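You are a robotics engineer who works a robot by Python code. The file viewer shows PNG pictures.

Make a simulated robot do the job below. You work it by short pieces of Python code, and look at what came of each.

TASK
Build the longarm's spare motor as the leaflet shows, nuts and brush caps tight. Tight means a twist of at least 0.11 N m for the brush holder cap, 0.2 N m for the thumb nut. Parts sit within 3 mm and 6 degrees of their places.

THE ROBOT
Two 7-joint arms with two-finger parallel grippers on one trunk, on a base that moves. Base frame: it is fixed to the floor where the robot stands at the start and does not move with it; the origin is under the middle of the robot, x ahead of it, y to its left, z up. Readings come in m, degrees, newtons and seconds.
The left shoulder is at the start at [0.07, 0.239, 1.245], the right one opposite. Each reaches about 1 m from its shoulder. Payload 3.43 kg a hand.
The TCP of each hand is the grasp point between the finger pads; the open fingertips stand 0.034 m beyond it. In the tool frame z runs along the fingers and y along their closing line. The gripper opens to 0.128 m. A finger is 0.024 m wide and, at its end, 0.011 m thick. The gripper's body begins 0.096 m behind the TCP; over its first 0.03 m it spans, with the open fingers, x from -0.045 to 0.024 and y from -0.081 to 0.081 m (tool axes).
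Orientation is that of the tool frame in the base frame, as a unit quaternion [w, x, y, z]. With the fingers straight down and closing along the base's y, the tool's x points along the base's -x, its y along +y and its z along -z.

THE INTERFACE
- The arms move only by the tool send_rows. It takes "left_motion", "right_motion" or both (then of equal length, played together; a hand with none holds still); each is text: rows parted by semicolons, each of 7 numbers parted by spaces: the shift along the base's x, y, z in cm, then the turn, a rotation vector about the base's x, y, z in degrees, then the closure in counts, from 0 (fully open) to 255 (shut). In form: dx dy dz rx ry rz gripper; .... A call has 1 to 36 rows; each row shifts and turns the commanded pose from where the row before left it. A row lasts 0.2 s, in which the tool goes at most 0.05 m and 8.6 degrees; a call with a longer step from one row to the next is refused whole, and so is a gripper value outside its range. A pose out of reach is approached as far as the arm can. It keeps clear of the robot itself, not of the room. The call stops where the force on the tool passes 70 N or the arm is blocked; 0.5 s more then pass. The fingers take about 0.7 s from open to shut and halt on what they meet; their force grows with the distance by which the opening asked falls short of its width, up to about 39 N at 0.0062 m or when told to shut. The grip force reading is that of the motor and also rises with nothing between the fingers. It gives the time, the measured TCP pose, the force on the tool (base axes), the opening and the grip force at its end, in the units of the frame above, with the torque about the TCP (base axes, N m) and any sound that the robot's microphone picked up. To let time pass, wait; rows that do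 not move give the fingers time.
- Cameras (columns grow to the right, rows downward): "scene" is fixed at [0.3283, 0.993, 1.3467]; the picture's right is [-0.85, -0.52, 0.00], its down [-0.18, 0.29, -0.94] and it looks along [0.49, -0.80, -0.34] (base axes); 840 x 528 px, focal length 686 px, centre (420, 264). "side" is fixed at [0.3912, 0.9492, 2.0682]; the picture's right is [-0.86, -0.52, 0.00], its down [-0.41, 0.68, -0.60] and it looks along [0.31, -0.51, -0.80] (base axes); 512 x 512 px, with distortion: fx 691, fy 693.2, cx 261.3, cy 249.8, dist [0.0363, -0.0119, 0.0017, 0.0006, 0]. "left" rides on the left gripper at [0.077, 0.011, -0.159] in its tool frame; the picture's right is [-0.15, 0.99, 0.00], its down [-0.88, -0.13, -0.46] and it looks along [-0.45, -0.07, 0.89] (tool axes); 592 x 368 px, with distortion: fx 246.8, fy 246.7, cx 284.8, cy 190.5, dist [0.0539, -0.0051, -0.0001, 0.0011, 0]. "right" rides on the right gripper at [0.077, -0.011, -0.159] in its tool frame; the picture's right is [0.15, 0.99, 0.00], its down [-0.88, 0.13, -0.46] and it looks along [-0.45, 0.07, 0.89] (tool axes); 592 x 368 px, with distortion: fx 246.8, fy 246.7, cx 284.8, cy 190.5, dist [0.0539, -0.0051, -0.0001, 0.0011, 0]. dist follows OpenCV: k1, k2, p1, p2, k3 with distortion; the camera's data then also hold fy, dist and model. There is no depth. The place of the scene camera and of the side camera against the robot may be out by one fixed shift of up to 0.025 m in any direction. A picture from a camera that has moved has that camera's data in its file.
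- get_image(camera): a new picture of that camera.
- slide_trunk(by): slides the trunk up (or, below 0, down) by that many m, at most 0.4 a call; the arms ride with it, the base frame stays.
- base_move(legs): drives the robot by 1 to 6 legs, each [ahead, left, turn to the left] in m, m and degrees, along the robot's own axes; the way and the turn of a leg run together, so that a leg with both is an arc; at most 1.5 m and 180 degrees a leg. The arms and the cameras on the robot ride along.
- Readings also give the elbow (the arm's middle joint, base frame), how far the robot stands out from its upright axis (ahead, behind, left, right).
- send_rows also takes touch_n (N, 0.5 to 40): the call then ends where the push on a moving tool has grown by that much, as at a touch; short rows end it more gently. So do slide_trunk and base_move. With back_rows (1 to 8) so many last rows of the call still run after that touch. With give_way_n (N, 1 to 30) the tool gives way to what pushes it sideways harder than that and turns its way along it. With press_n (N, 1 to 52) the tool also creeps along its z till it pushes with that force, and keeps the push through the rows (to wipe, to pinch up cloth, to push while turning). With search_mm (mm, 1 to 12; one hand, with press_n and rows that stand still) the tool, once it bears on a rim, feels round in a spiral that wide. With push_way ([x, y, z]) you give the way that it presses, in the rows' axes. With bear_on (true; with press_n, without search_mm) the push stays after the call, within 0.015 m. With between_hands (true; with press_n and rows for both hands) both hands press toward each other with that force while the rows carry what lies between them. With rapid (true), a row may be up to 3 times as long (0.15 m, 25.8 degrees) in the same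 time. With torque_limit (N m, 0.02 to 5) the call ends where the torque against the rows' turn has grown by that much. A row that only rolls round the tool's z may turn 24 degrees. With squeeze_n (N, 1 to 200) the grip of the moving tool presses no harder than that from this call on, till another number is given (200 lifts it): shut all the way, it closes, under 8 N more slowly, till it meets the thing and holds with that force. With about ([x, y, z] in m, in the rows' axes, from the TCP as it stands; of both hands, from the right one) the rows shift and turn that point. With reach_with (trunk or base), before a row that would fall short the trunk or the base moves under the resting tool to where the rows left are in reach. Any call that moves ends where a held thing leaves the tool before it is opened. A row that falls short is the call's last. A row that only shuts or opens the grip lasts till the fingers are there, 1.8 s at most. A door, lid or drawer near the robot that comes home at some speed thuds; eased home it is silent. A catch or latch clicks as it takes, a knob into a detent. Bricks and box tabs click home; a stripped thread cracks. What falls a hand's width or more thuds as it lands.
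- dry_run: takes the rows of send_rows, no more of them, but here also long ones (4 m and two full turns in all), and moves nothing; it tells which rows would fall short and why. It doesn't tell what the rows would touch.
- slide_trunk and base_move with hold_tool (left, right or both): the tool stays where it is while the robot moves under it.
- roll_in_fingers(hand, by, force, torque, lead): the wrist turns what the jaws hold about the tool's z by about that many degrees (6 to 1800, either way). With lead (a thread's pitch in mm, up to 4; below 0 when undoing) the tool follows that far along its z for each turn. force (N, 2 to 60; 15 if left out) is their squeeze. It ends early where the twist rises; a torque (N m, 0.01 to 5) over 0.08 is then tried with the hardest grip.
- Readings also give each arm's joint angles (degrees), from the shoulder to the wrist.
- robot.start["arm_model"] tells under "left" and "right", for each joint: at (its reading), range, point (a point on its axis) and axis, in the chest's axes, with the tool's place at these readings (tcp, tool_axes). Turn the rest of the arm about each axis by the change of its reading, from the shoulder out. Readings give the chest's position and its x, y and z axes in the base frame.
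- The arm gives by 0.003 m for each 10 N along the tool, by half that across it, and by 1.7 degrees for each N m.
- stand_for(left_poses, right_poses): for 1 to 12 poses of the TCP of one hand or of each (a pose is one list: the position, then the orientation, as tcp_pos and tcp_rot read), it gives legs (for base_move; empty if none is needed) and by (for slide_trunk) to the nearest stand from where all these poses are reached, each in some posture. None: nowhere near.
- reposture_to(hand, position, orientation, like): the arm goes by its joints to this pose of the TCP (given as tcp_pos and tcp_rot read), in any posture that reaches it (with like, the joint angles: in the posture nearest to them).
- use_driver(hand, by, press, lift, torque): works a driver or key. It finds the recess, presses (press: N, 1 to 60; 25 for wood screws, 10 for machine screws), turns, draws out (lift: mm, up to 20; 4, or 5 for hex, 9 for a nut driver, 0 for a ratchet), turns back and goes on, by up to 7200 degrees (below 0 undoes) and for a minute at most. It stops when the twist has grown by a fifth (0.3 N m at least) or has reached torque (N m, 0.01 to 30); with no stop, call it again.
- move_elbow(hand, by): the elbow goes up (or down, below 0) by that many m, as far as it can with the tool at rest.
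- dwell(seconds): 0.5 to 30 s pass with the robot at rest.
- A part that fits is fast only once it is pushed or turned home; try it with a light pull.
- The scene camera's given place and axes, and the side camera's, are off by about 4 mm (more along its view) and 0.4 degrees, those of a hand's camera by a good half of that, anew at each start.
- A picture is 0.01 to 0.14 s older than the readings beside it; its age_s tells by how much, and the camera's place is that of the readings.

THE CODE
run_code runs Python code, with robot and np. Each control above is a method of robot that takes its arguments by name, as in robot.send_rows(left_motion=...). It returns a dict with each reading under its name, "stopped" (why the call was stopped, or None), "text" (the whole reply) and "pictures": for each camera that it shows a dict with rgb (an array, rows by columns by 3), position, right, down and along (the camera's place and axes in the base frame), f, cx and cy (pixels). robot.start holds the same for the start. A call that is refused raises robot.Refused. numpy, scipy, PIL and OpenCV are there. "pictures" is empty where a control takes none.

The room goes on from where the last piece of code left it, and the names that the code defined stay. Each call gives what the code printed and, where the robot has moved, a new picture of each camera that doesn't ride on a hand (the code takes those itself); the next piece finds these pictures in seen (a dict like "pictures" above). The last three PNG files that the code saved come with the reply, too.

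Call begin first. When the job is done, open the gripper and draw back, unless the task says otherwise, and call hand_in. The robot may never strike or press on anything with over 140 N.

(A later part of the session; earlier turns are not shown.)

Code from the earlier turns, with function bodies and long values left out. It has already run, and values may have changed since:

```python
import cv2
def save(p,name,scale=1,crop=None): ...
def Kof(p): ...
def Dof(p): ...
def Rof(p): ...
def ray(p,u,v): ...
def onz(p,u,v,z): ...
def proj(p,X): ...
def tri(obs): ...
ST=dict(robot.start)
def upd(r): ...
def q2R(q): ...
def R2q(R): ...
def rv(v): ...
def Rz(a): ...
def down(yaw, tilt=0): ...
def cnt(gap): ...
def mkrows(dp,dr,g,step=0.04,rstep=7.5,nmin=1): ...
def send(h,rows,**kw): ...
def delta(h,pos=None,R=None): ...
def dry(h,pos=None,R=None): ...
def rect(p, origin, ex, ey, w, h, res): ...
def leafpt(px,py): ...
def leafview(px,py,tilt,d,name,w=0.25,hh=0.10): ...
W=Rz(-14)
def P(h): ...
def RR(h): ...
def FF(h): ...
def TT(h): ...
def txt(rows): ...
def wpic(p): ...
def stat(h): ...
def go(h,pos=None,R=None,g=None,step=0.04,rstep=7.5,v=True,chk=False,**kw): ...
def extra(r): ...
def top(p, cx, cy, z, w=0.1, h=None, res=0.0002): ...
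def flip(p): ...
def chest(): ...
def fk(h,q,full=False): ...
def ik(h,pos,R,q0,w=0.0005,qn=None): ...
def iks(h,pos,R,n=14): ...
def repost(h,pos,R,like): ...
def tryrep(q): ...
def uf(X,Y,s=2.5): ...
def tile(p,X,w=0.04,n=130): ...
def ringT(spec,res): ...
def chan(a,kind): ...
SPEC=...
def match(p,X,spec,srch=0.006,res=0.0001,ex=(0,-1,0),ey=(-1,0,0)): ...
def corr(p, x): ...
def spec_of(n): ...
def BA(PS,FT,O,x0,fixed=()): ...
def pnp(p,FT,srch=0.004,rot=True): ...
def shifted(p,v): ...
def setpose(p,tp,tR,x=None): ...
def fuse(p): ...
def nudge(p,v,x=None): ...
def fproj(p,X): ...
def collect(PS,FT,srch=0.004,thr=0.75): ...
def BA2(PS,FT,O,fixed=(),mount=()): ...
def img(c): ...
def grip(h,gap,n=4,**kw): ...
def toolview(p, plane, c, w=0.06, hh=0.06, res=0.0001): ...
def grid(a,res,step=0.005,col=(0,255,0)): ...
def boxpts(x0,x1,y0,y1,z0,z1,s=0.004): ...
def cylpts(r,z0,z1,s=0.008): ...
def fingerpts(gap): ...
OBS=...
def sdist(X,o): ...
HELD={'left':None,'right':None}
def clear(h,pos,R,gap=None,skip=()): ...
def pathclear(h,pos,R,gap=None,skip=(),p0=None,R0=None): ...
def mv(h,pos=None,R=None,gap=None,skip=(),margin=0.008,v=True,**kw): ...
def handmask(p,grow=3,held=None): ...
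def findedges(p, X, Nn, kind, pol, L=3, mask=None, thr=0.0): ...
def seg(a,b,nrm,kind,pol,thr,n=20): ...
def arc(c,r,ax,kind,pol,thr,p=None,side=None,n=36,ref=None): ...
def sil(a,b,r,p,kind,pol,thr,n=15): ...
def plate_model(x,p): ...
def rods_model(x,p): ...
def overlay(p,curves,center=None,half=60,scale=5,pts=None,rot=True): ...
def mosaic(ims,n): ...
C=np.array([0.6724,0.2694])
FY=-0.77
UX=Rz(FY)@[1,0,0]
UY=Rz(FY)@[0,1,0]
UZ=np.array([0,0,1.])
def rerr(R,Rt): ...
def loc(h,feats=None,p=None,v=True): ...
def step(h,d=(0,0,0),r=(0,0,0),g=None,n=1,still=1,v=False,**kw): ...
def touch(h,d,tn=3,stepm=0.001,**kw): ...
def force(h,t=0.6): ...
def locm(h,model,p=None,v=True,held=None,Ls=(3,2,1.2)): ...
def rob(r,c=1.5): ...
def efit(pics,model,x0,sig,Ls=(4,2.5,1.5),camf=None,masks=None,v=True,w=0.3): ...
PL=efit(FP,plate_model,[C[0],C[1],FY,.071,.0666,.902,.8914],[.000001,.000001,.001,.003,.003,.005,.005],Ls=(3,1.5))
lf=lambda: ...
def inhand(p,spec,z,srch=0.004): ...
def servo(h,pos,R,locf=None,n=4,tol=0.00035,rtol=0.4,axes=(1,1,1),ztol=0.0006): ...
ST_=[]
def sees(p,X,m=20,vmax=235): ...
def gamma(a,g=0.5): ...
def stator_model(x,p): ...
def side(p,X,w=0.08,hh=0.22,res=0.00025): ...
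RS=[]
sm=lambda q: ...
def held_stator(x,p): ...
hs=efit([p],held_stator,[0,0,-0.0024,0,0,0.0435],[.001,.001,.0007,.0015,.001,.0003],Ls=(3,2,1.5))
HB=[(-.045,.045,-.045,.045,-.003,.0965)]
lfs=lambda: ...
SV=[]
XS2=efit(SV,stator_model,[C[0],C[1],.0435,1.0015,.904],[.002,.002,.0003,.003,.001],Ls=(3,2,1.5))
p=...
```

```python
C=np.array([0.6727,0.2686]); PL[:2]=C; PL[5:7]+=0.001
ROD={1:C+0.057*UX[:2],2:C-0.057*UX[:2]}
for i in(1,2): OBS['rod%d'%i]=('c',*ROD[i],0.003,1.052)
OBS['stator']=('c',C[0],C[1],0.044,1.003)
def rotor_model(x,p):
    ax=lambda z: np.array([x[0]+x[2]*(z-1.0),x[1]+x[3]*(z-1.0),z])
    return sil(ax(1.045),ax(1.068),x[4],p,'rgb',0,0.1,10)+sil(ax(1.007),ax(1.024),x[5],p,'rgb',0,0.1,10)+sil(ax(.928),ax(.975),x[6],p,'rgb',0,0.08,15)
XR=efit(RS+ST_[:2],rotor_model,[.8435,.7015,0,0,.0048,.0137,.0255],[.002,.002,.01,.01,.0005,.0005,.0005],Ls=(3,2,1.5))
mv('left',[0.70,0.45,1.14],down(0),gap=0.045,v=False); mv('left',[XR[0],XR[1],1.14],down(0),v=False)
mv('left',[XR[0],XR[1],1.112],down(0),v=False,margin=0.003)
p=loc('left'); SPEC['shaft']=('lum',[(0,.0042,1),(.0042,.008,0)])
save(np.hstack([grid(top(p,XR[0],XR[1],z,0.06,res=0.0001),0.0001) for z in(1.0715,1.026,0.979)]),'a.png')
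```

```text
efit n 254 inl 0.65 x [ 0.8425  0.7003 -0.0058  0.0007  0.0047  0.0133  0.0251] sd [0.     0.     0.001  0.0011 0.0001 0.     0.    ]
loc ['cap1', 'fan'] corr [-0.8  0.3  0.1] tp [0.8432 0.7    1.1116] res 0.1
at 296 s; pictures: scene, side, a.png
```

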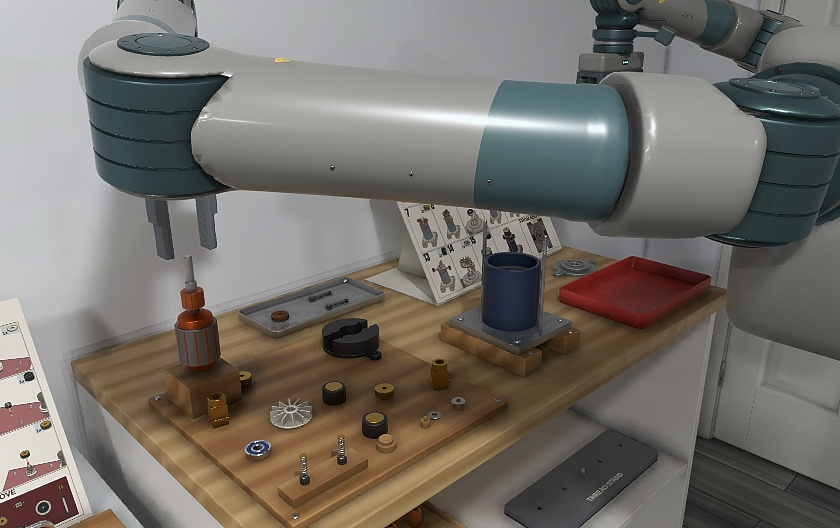

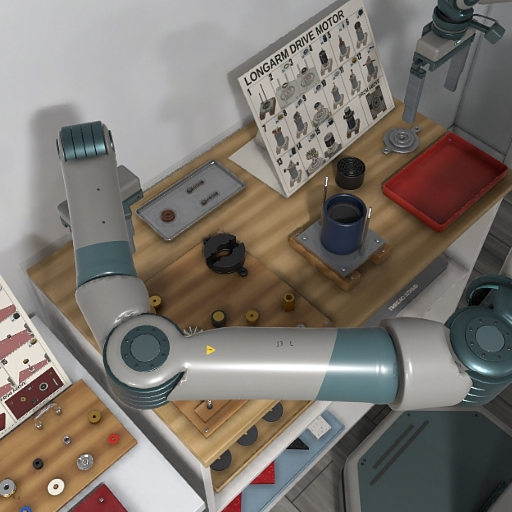

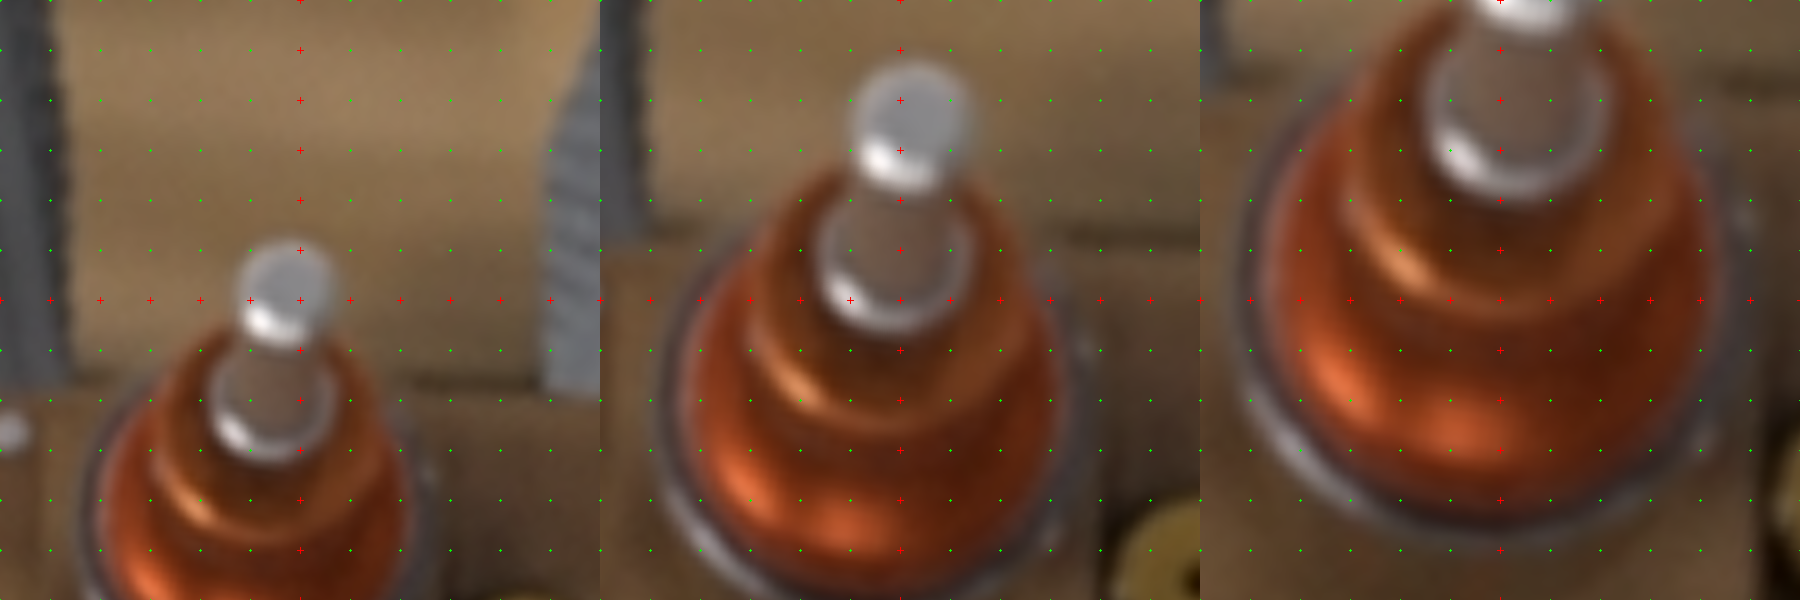

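```python
step('left',[0.0002,0.0017,1.039-1.1116],rerr(p['tR'],down(0)),n=8,still=2,v=True)
p=img('left'); print(rerr(p['tR'],down(0)))
save(np.hstack([grid(top(p,*p['tp'][:2],z,0.06,res=0.0001),0.0001) for z in(1.0715,1.026,0.979)]),'a.png')
```

```text
left t 298.9 pos [0.8412 0.7014 1.0397] z [ 0.004  0.    -1.   ] y [-0.002  1.     0.   ] F [-0.1 -0.7 -0.2] T [-0.01 -0.03  0.01] gap 0.0447 gf 0.0 stop None
[-0.0133  0.2421 -0.0573]
at 299 s; pictures: scene, side, a.png
```

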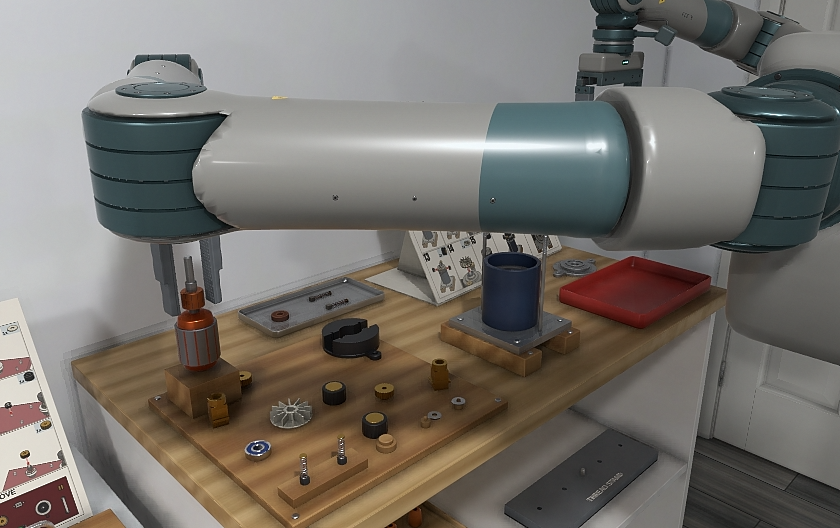

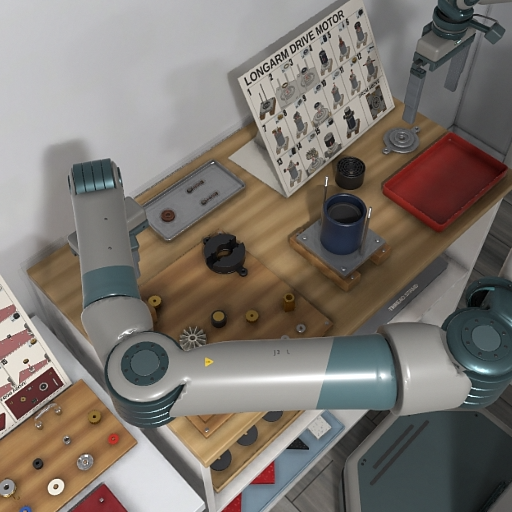

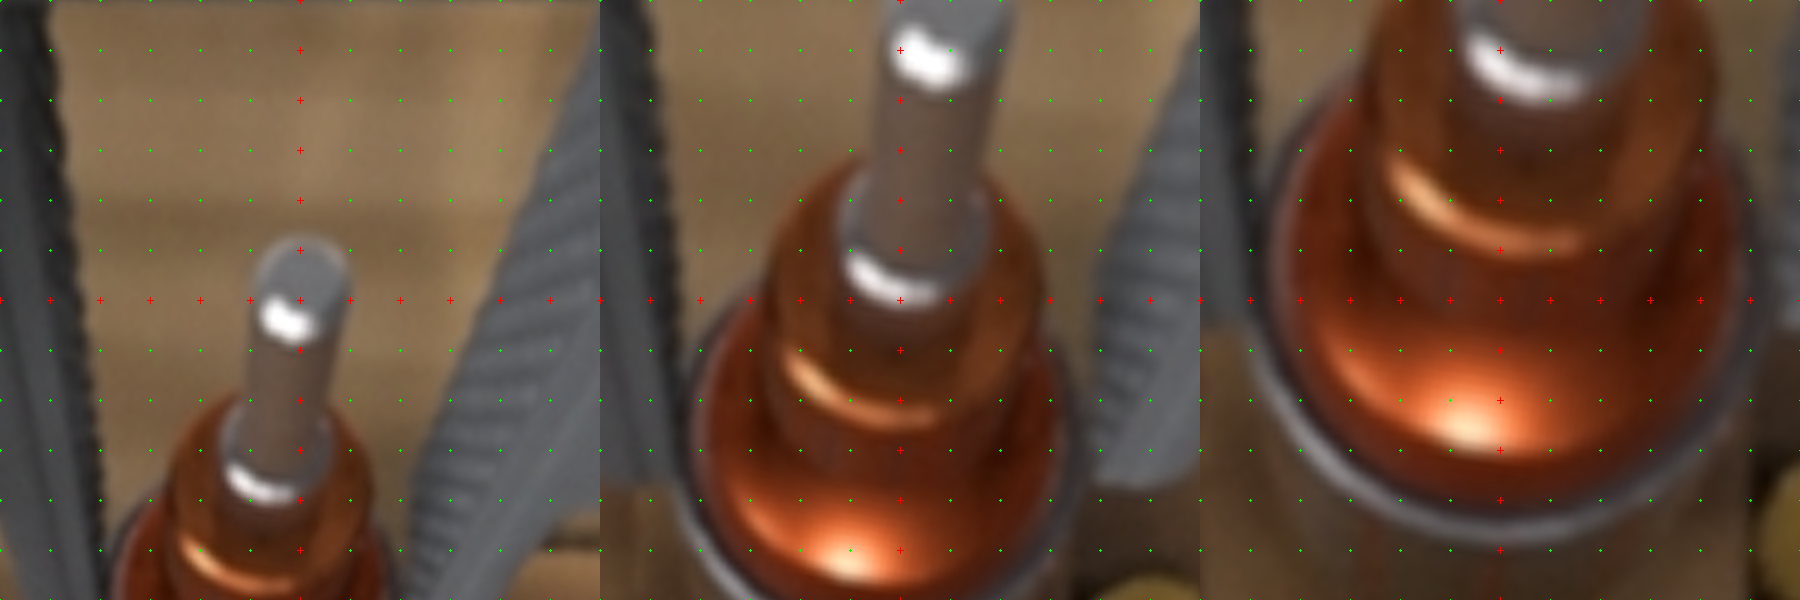

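```python
step('left',[0.0013,-0.0004,0],[0,0.15,0],still=2)
grip('left',0,n=6,squeeze_n=200); stat('left'); pg=img('left'); print(pg['tp'],rerr(pg['tR'],down(0)))
step('left',[0,0,0.012],n=6,v=True)
if FF('left')[2]>-20 and np.linalg.norm(FF('left')[:2])<8:
    step('left',[0,0,0.058],n=10,v=True)
print(force('left'))
OBS.pop('rotor');OBS.pop('shaft')
s=img('scene'); save(s,'a.png',4,(140,180,270,420)); p=img('left'); save(grid(toolview(p,'z',[0,0,0.013],0.06,0.06),0.0001),'b.png')
```

```text
left t 301.2 pos [0.8432 0.7021 1.0397] z [ 0.004 -0.001 -1.   ] y [-0.002  1.    -0.002] F [ 0.5 -1.1 -0.4] T [-0.01 -0.01  0.  ] gap 0.0273 gf 38.7 stop None
[0.8432 0.7023 1.0393] [ 0.0364  0.2497 -0.0514]
left t 303.9 pos [0.8427 0.7019 1.0514] z [ 0.002 -0.002 -1.   ] y [-0.002  1.    -0.002] F [-0.3 -0.3 -9.4] T [ 0.01 -0.01  0.  ] gap 0.0273 gf 38.6 stop None
left t 306.4 pos [0.8421 0.7005 1.1087] z [ 0.002 -0.002 -1.   ] y [-0.002  1.    -0.002] F [  0.8  -0.6 -10.1] T [-0.02  0.    0.02] gap 0.0273 gf 38.4 stop None
(array([ 0.776 , -0.2188, -9.6   ]), array([-0.0097, -0.0024,  0.01  ]))
at 307 s; pictures: scene, side, a.png, b.png
```

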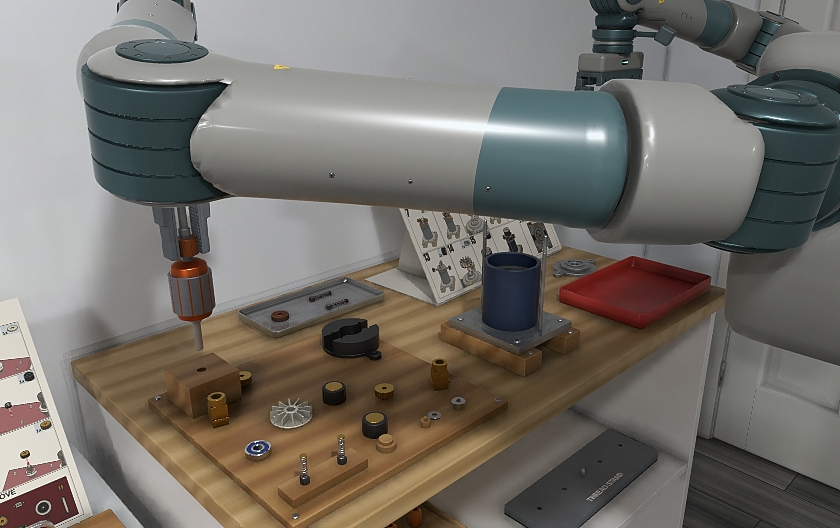

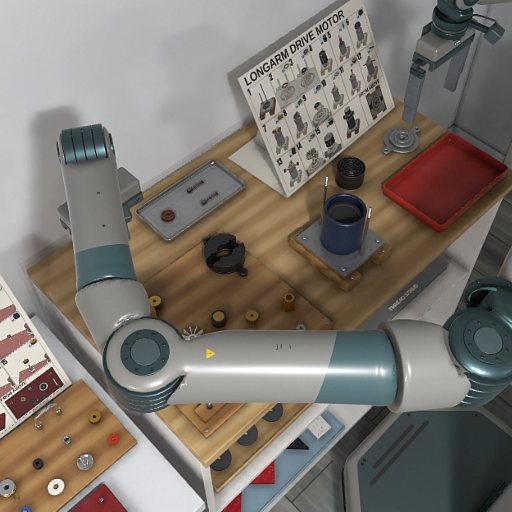

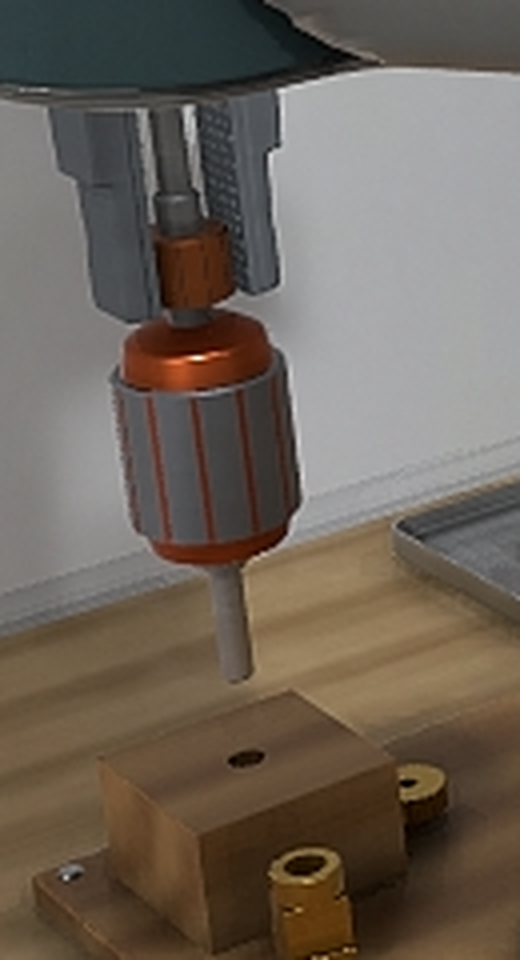

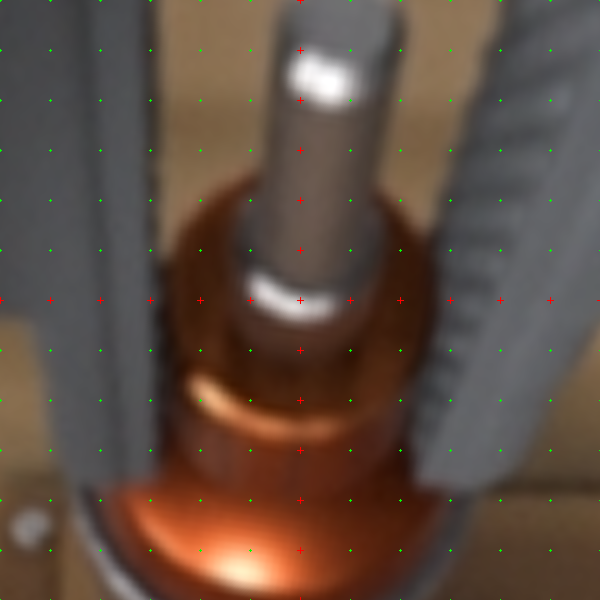

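```python
HELD['left']=np.vstack([cylpts(0.026,0.04,0.125),cylpts(0.005,0.125,0.17,0.004)])
mv('left',[0.80,0.62,1.20],down(0),step=0.025,v=False); mv('left',[C[0],0.42,1.20],down(FY),step=0.025,v=False); mv('left',[C[0],C[1],1.19],down(FY),step=0.02)
RH=down(-90+FY,-90); print(RH)
mv('right',[0.68,0.02,1.15],down(-90,0),v=False); print(ST['right_joint angles'])
mv('right',[0.672,0.10,1.10],down(-90,-60),v=False); print(ST['right_joint angles'])
mv('right',[0.671,0.17,1.03],RH); print(ST['right_joint angles'],W.T@ST['right_elbow'])
p=img('right'); save(p,'a.png',2.5)
```

```text
left t 314.1 pos [0.6725 0.2687 1.1891] z [ 0.004  0.004 -1.   ] y [0.017 1.    0.004] F [ 0.   0.6 -9.3] T [-0.02 -0.01 -0.01] gap 0.0273 gf 38.5 stop None
[[ 0.      0.9999  0.0134]
 [ 0.     -0.0134  0.9999]
 [ 1.      0.     -0.    ]]
[107.0, 52.3, -86.3, 121.2, -72.2, 98.9, -19.1]
[74.0, 69.1, -74.5, 123.2, -50.9, 48.4, -53.2]
right t 321.4 pos [0.6698 0.1696 1.0292] z [0.015 1.    0.004] y [ 1.    -0.015 -0.008] F [ 0.3  0.6 -0.4] T [ 0.    0.02 -0.03] gap 0.1279 gf 0.0 stop None
[39.9, 58.3, -60.7, 116.3, -24.3, 36.9, -94.9] [ 0.432  -0.3128  1.0631]
at 321 s; pictures: scene, side, a.png
```

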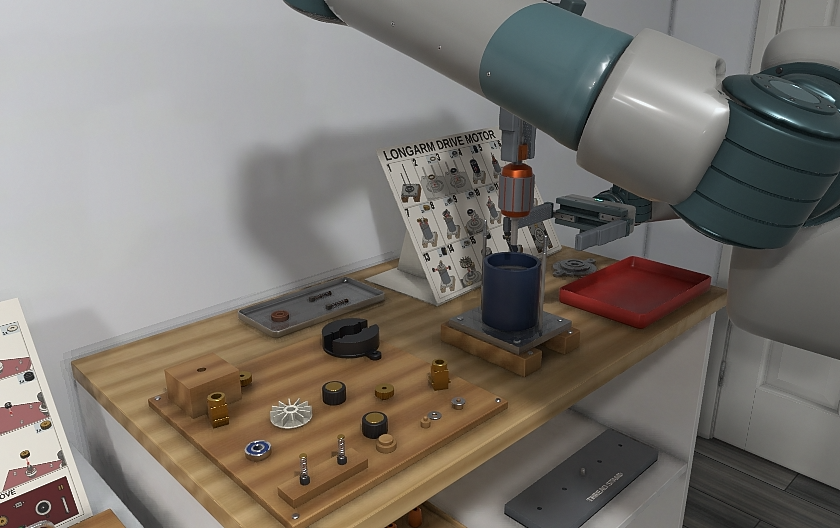

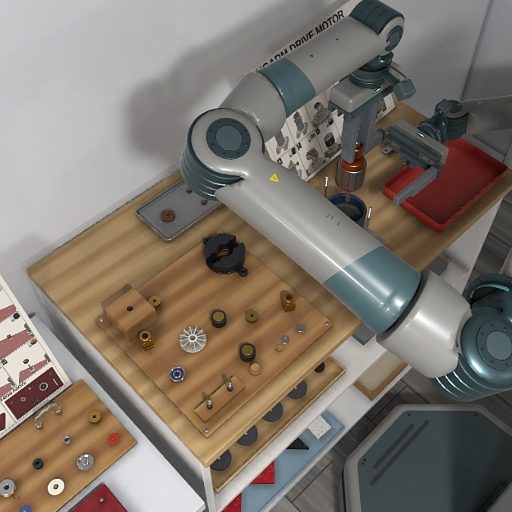

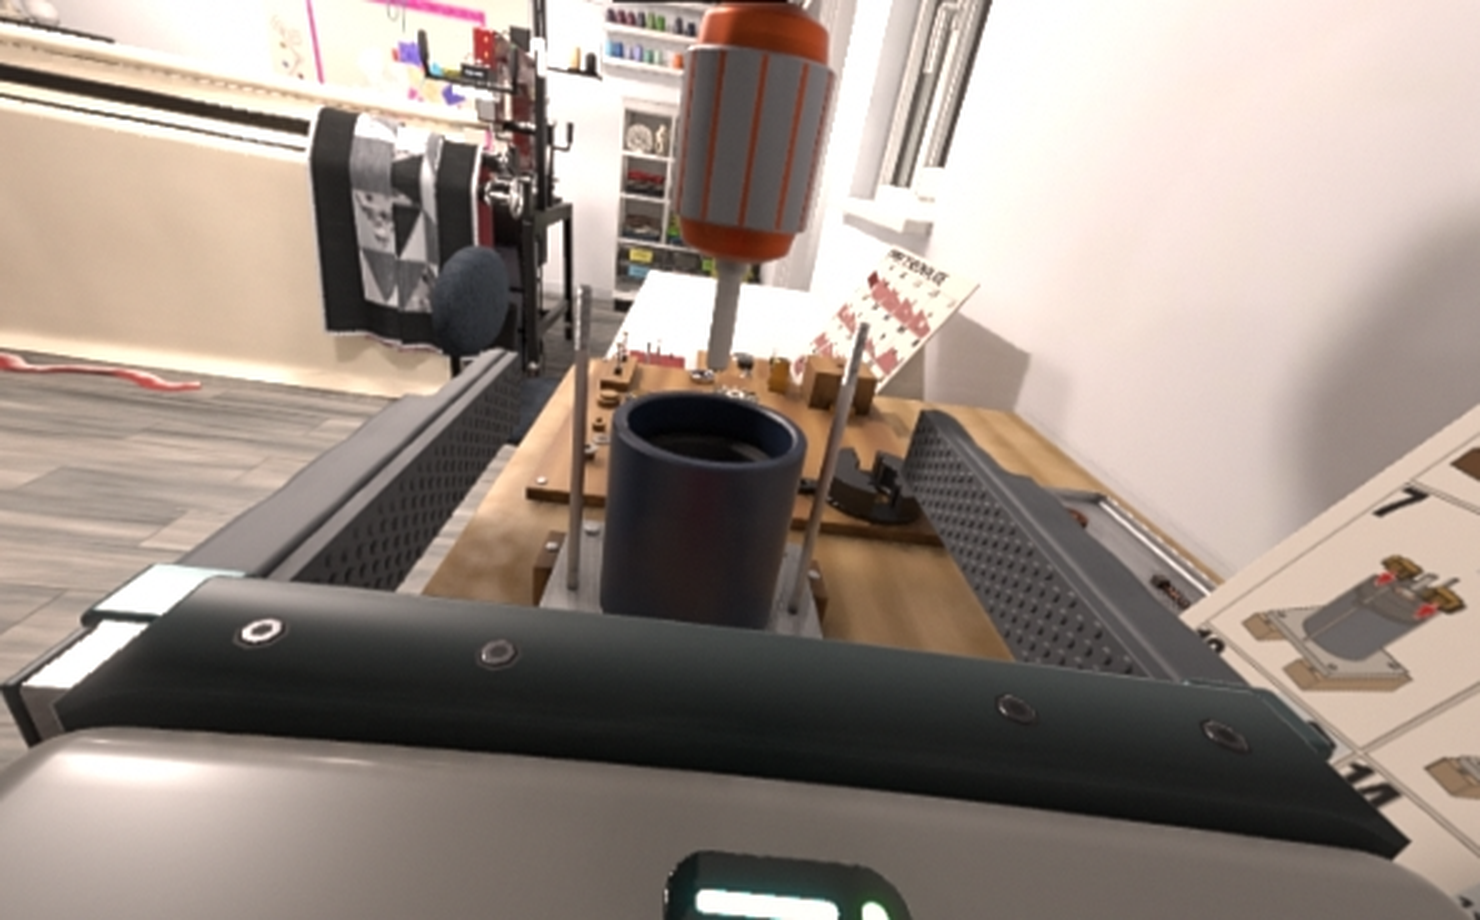

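```python
def vplane(p,z,w=0.14,hh=0.16,res=0.0002,d=0.0):
    X=np.array([*C,z])+UY*d; return rect(p,X-UX*w/2+UZ*hh/2,UX,-UZ,w+res*.01,hh+res*.01,res)
def frame_model(q,ztop=0.995):
    out=sil([*C,0.925],[*C,ztop],0.0435,q,'rgb',0,0.1,15)
    for i in(1,2): out+=sil([*ROD[i],0.93],[*ROD[i],1.03],0.0028,q,'rgb',0,0.1,15)
    return out
def sidefit(zt):
    p=locm('right',frame_model,v=False)
    def m(x,q):
        ax=lambda z: np.array([C[0]+x[0]+x[1]*(z-zt),C[1],z])
        return (sil(ax(max(zt+.002,1.012)),ax(zt+.033),.0047,q,'rgb',0,0.1,10) if zt+.033>1.018 else [])+sil(ax(max(zt+.055,1.015)),ax(zt+.105),.0252,q,'rgb',0,0.1,15)
    x=efit([p],m,[0,0],[.002,.02],Ls=(3,2,1.5)); return p,x
p,x=sidefit(1.021); print(p['tp']-p['tp0'])
save(grid(vplane(p,1.05,hh=0.2),0.0002,0.01),'a.png')
pl=locm('left',lambda q:plate_model(PL,q),held=[(-.026,.026,-.026,.026,0.01,.125)]); save(overlay(pl,plate_model(PL,pl),[*C,0.95],70,6),'b.png')
```

```text
efit n 42 inl 0.74 x [-0.0006  0.0072] sd [0.0001 0.0016]
[0.0009 0.0011 0.    ]
locm corr [ 1.1 -0.1 -1.3] [-0.01 -0.09 -0.01] tp [0.6731 0.2679 1.188 ]
at 321 s; pictures: a.png, b.png
```

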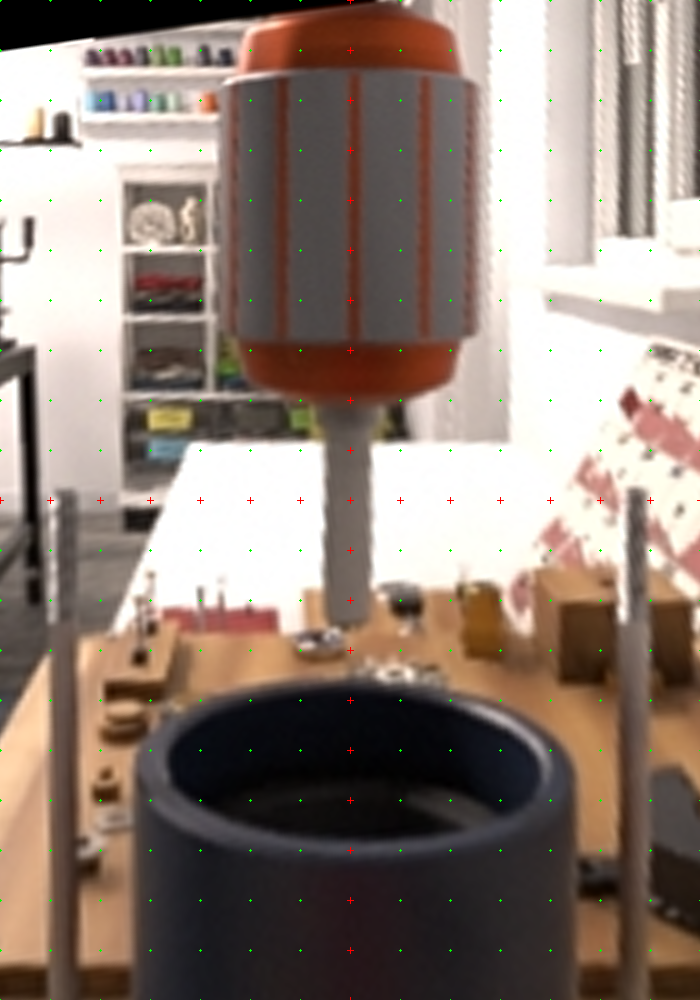

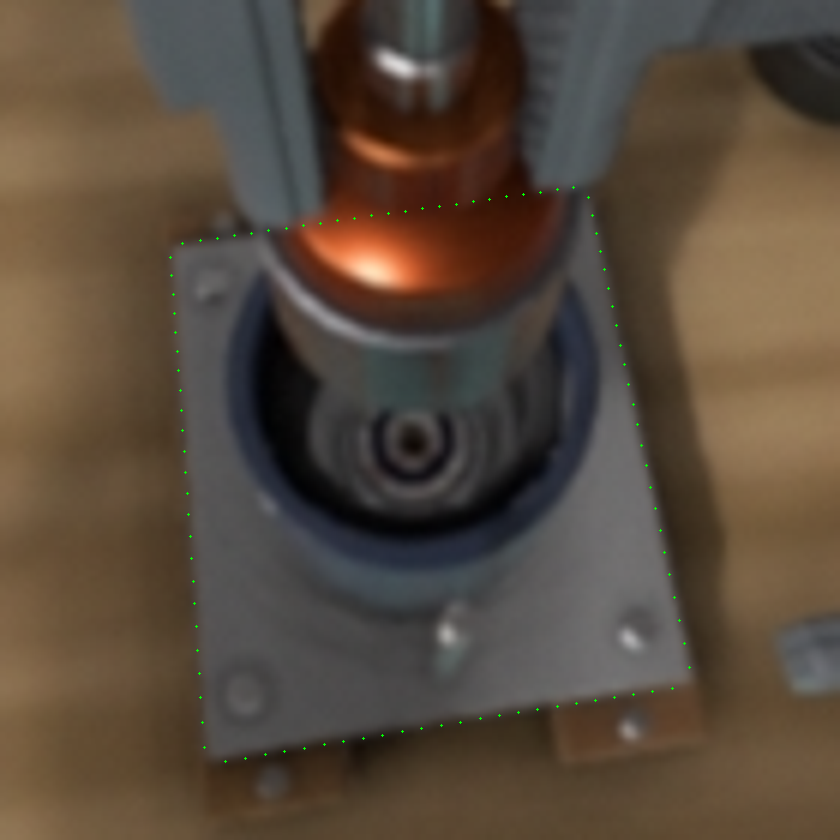

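```python
HB=[(-.026,.026,-.026,.026,0.01,.125)]
lfr=lambda: locm('left',lambda q:plate_model(PL,q),held=HB,v=False)
step('left',[-0.0009,0.0006,-0.02],[-0.2,-0.35,0],n=3,still=2,v=True)
p,x=sidefit(1.005); pl=lfr(); print(pl['tp'],pl['tR'][:,2])
touch('left',[0,0,-0.05],4,0.002); pl=lfr(); print(pl['tp'],pl['tR'][:,2],force('left'))
p=locm('right',frame_model,v=False); save(grid(vplane(p,1.05,hh=0.14),0.0002,0.01),'a.png')
```

```text
left t 323.4 pos [0.6728 0.2693 1.1677] z [ 0.01  -0.001 -1.   ] y [ 0.016  1.    -0.001] F [-0.2  0.5 -9.8] T [0. 0. 0.] gap 0.0273 gf 39.4 stop None
efit n 40 inl 0.72 x [-0.0003  0.0011] sd [0.0001 0.0018]
[0.6727 0.2689 1.1675] [ 0.0085 -0.0009 -1.    ]
   >> stopped in row 23 (left hand): the force on the tool changed by as much as was asked; the commanded pose now lies on the row's line, as far along as the tool got
left t 328.6 pos [0.6717 0.2691 1.1273] z [ 0.01  -0.001 -1.   ] y [ 0.016  1.    -0.001] F [-1.8  0.1 -9.6] T [-0.03  0.    0.03] gap 0.0273 gf 38.9 stop stopped in row 23 (left hand): the force on the tool changed by as much as was asked; the commanded pose now lies on the row's line, as far along as the tool got
[0.6726 0.2704 1.1259] [ 0.009  -0.0007 -1.    ] (array([-0.0247, -0.7276, -8.3   ]), array([-0.0194,  0.0364, -0.03  ]))
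at 329 s; pictures: scene, side, a.png
```

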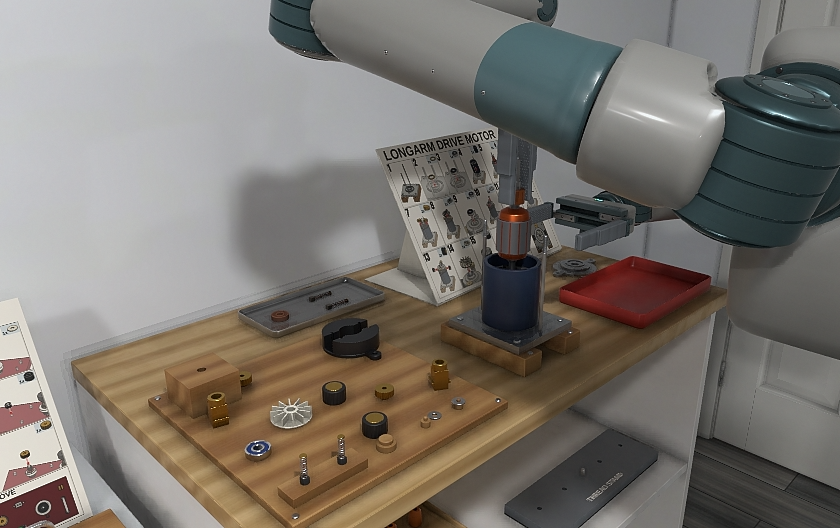

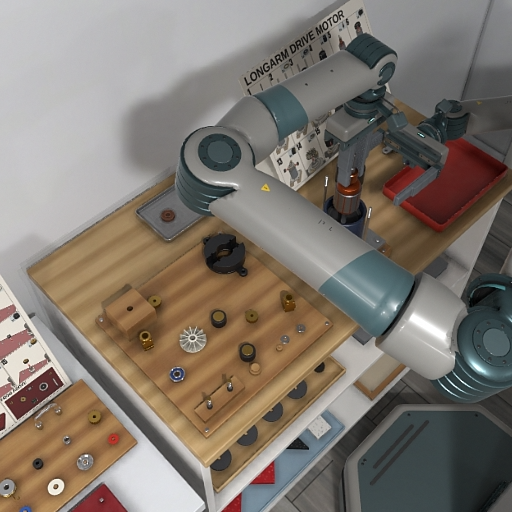

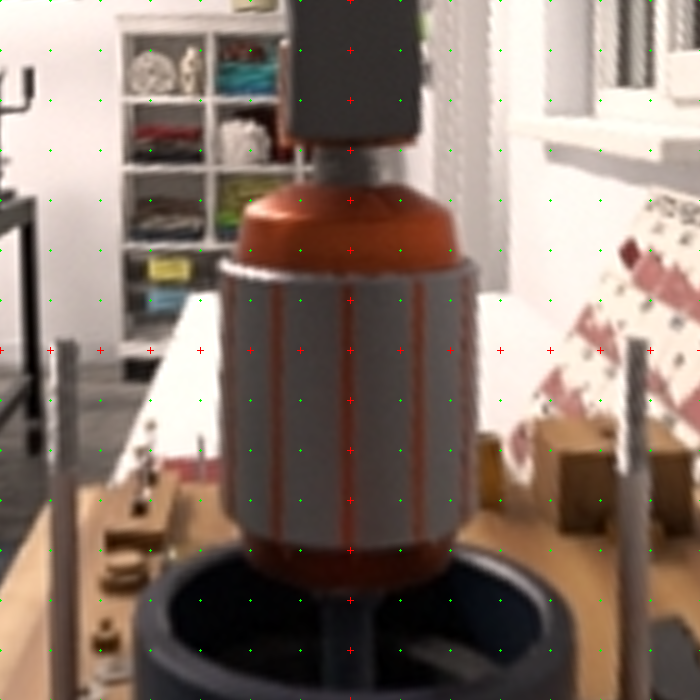

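```python
step('left',[0,-0.001,0],still=1)
touch('left',[0,0,-0.043],5,0.0015); pl=lfr(); print(pl['tp'],pl['tR'][:,2],force('left'))
p=locm('right',frame_model,v=False); save(grid(vplane(p,1.05,hh=0.14),0.0002,0.01),'a.png')
save(overlay(pl,plate_model(PL,pl),[*C,0.97],70,6),'b.png')
```

```text
left t 336.2 pos [0.6721 0.2684 1.0837] z [ 0.01  -0.001 -1.   ] y [ 0.016  1.    -0.001] F [ 0.2  0.  -9.1] T [-0.    0.01  0.01] gap 0.0273 gf 39.2 stop None
[0.6726 0.269  1.082 ] [ 0.0091 -0.0007 -1.    ] (array([-0.3639, -0.1938, -8.4   ]), array([0.017 , 0.0145, 0.01  ]))
at 337 s; pictures: scene, side, a.png, b.png
```

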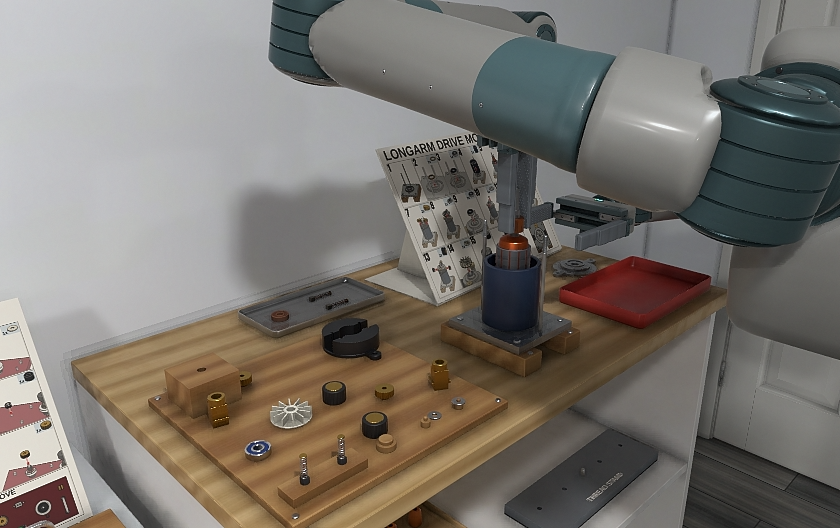

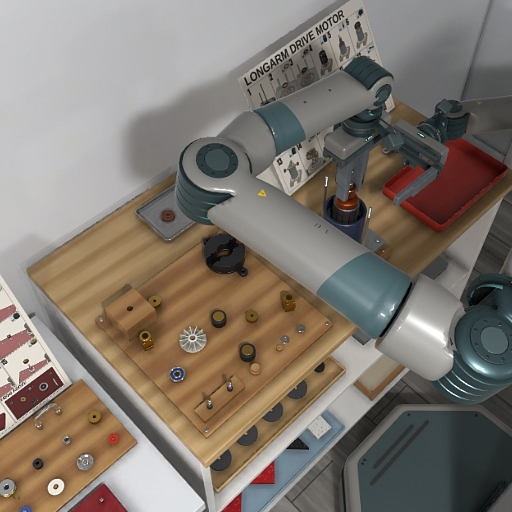

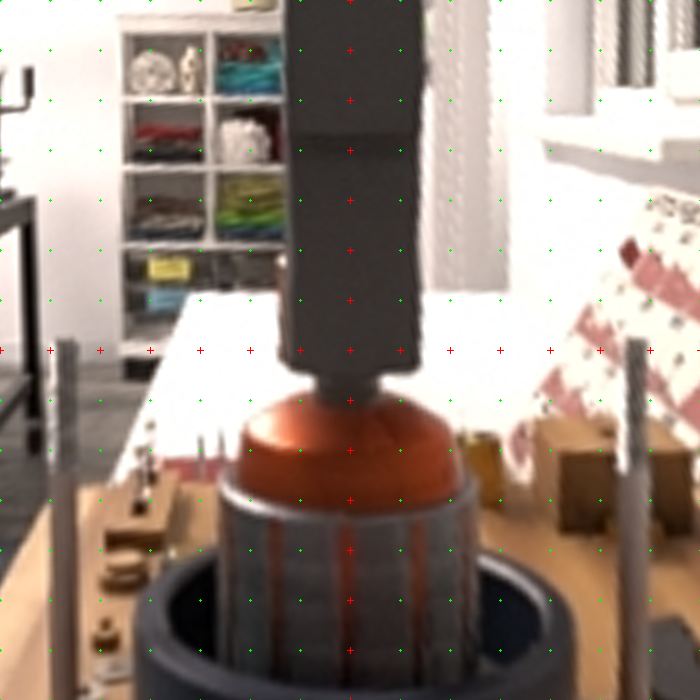

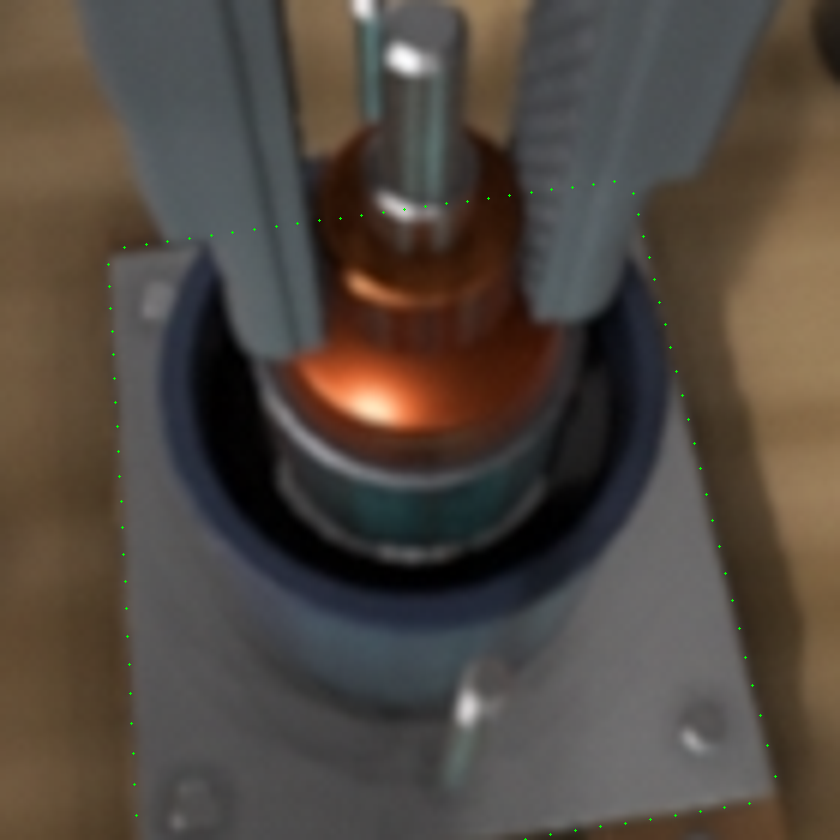

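```python
touch('left',[0,0,-0.016],5,0.0007); pl=lfr(); print(pl['tp'],force('left'))
if not ST['stopped'] and pl['tp'][2]<1.071:
    touch('left',[0,0,-0.034],6,0.001); pl=lfr(); print(pl['tp'],force('left'))
p=locm('right',frame_model,v=False); save(grid(vplane(p,1.05,hh=0.14),0.0002,0.01),'a.png')
```

```text
left t 341.6 pos [0.6718 0.2699 1.0673] z [ 0.01  -0.001 -1.   ] y [ 0.016  1.    -0.001] F [ 0.4 -0.9 -8.8] T [-0.03 -0.01  0.01] gap 0.0273 gf 39.2 stop None
[0.6729 0.2693 1.0658] (array([-0.5335,  0.0731, -9.3   ]), array([0.0024, 0.0315, 0.    ]))
   >> stopped in row 33 (left hand): the force on the tool changed by as much as was asked; the commanded pose now lies on the row's line, as far along as the tool got
left t 349.3 pos [0.6718 0.2692 1.0407] z [ 0.01  -0.003 -1.   ] y [ 0.016  1.    -0.003] F [ 1.1 -1.  -8.9] T [-0.04 -0.01  0.  ] gap 0.0273 gf 39.0 stop stopped in row 33 (left hand): the force on the tool changed by as much as was asked; the commanded pose now lies on the row's line, as far along as the tool got
[0.6725 0.2691 1.038 ] (array([ -0.6306,   0.0489, -10.1   ]), array([-0.0267, -0.017 ,  0.01  ]))
at 350 s; pictures: scene, side, a.png
```

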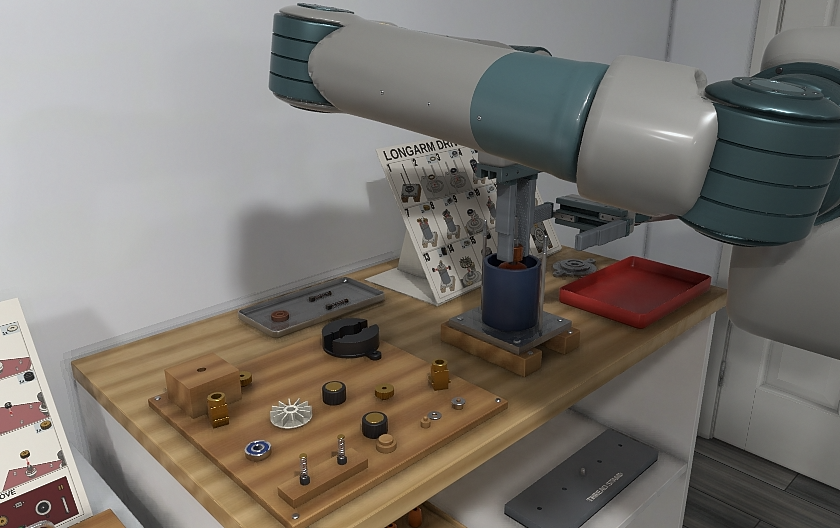

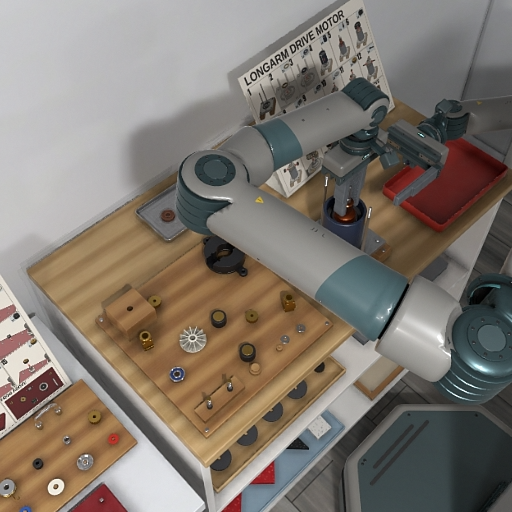

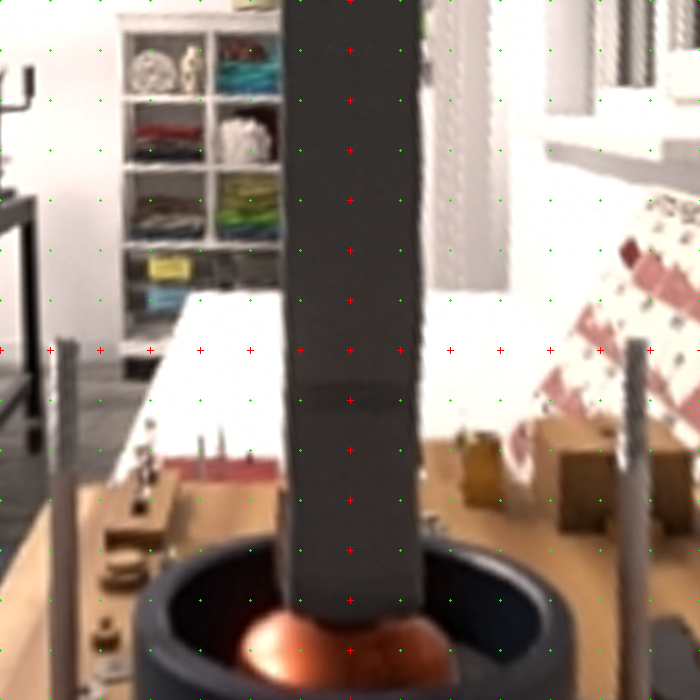

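```python
step('left',[0,0,-0.005],n=5,still=2,v=True); print(lfr()['tp'])
grip('left',0.045,n=4); HELD['left']=None
step('left',[0,0,0.085],n=6,v=True); OBS['shaft']=('c',C[0],C[1],0.005,1.073); OBS['comm']=('c',C[0],C[1],0.014,1.036)
pl=lfr(); p=locm('right',frame_model,v=False)
save(np.hstack([grid(vplane(p,1.03,hh=0.14),0.0002,0.01),grid(top(pl,*C,1.002,0.14,res=0.0002),0.0002,0.01)[:700,:700]]) if top(pl,*C,1.002,0.14,res=0.0002).shape[0]>=700 else grid(vplane(p,1.03,hh=0.14),0.0002,0.01),'a.png')
```

```text
left t 351.4 pos [0.6718 0.2692 1.0406] z [ 0.01  -0.003 -1.   ] y [ 0.016  1.    -0.003] F [ 0.3 -0.5  4.3] T [0.01 0.   0.01] gap 0.0273 gf 38.9 stop None
[0.6726 0.2692 1.0379]
left t 355.1 pos [0.6714 0.2679 1.1191] z [ 0.008 -0.001 -1.   ] y [ 0.016  1.    -0.001] F [ 0.7 -0.4  0.3] T [-0.01 -0.    0.  ] gap 0.0456 gf 0.2 stop None
at 355 s; pictures: scene, side, a.png
```

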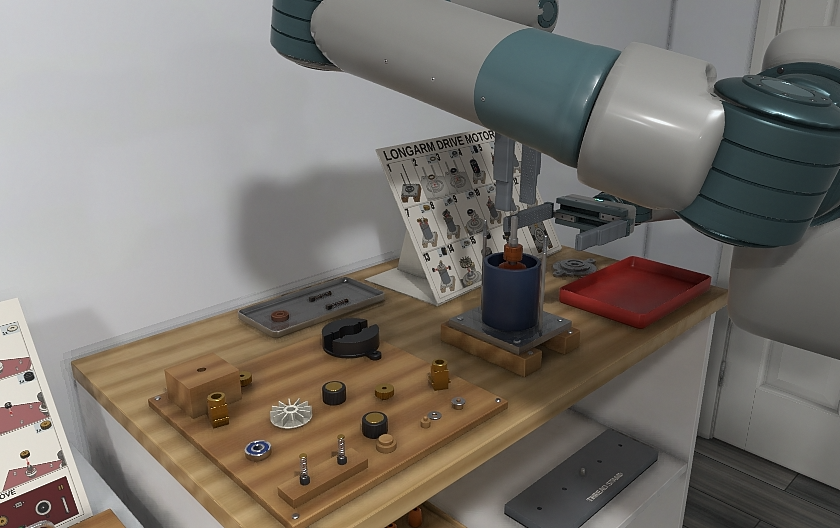

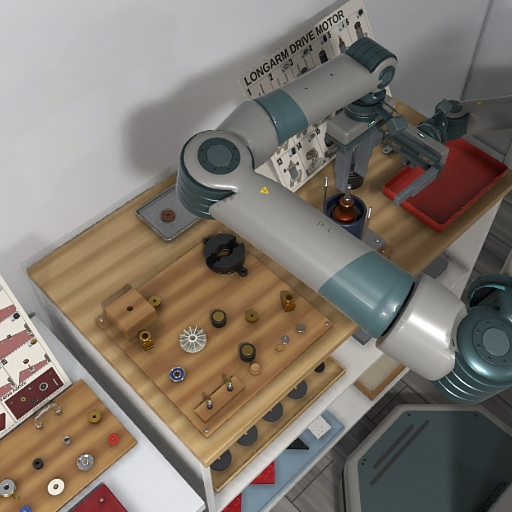

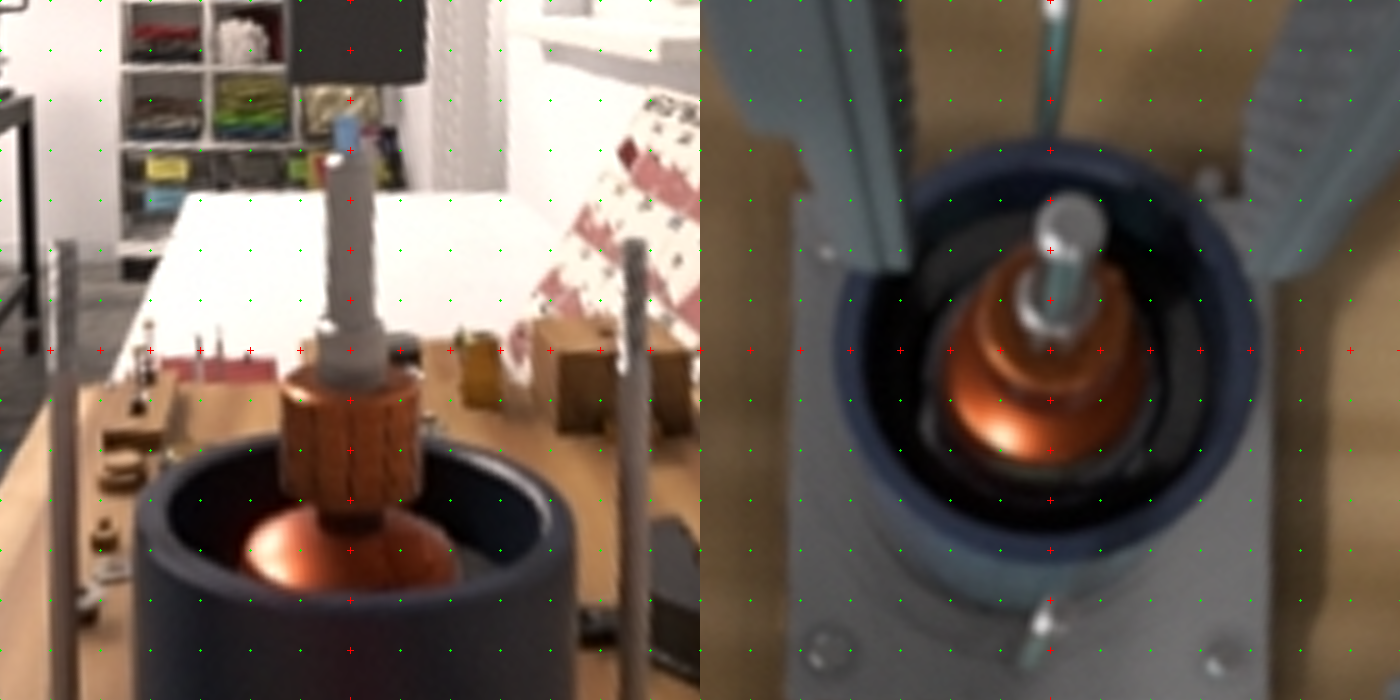

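```python
HB=[]
def axis_box(z0,z1,r): return ('w',r,z0,z1)
def worldmask(p,m,cyls):
    m=m.copy()
    for cx,cy,r,z0,z1 in cyls:
        a=np.linspace(0,6.283,24); X=np.vstack([np.c_[cx+r*np.cos(a),cy+r*np.sin(a),np.full(24,z)] for z in(z0,z1)])
        cv2.fillConvexPoly(m,cv2.convexHull(np.clip(fproj(p,X),-2000,2000).round().astype(np.int32)),1)
    return m
MOT=[(C[0],C[1],0.047,0.903,1.004)]
def locp(h,held=None,p=None,v=False):
    p=p or img(h); m=worldmask(p,handmask(p,held=held),MOT)
    z=efit([p],lambda x,q:plate_model(PL,q),np.zeros(6),[.0005,.0005,.0002]+[.06]*3,Ls=(3,2,1.2),camf=lambda x,q:nudge(q,x),masks=[m],v=False)
    q=nudge(p,z)
    if v: print('locp corr',(z[:3]*1000).round(1),z[3:].round(2),'tp',q['tp'])
    return q
RV=[]
for pos,yaw in[([C[0],C[1],1.12],-45),([C[0],C[1],1.12],0),([C[0],C[1],1.12],45),([C[0],C[1],1.12],-90)]:
    mv('left',pos,down(yaw),gap=0.128,v=False); RV.append(locp('left',v=True))
save(mosaic([grid(top(p,*X,z,0.03,res=0.0001),0.0001,0.002) for X,z in((ROD[1],1.052),(ROD[2],1.052),(C,1.071)) for p in RV],4),'a.png',1.3)
```

```text
locp corr [ 0.9 -0.4 -0.1] [-0.01 -0.05 -0.02] tp [0.6738 0.2687 1.1203]
locp corr [ 0.3 -0.4 -0.4] [-0.01 -0.02 -0.03] tp [0.6731 0.2701 1.1196]
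locp corr [ 0.8  0.8 -0.3] [ 0.04 -0.04 -0.02] tp [0.6733 0.2697 1.1199]
locp corr [-0.1 -0.6 -0.1] [-0.02  0.01  0.  ] tp [0.6734 0.2672 1.1203]
at 365 s; pictures: scene, side, a.png
```

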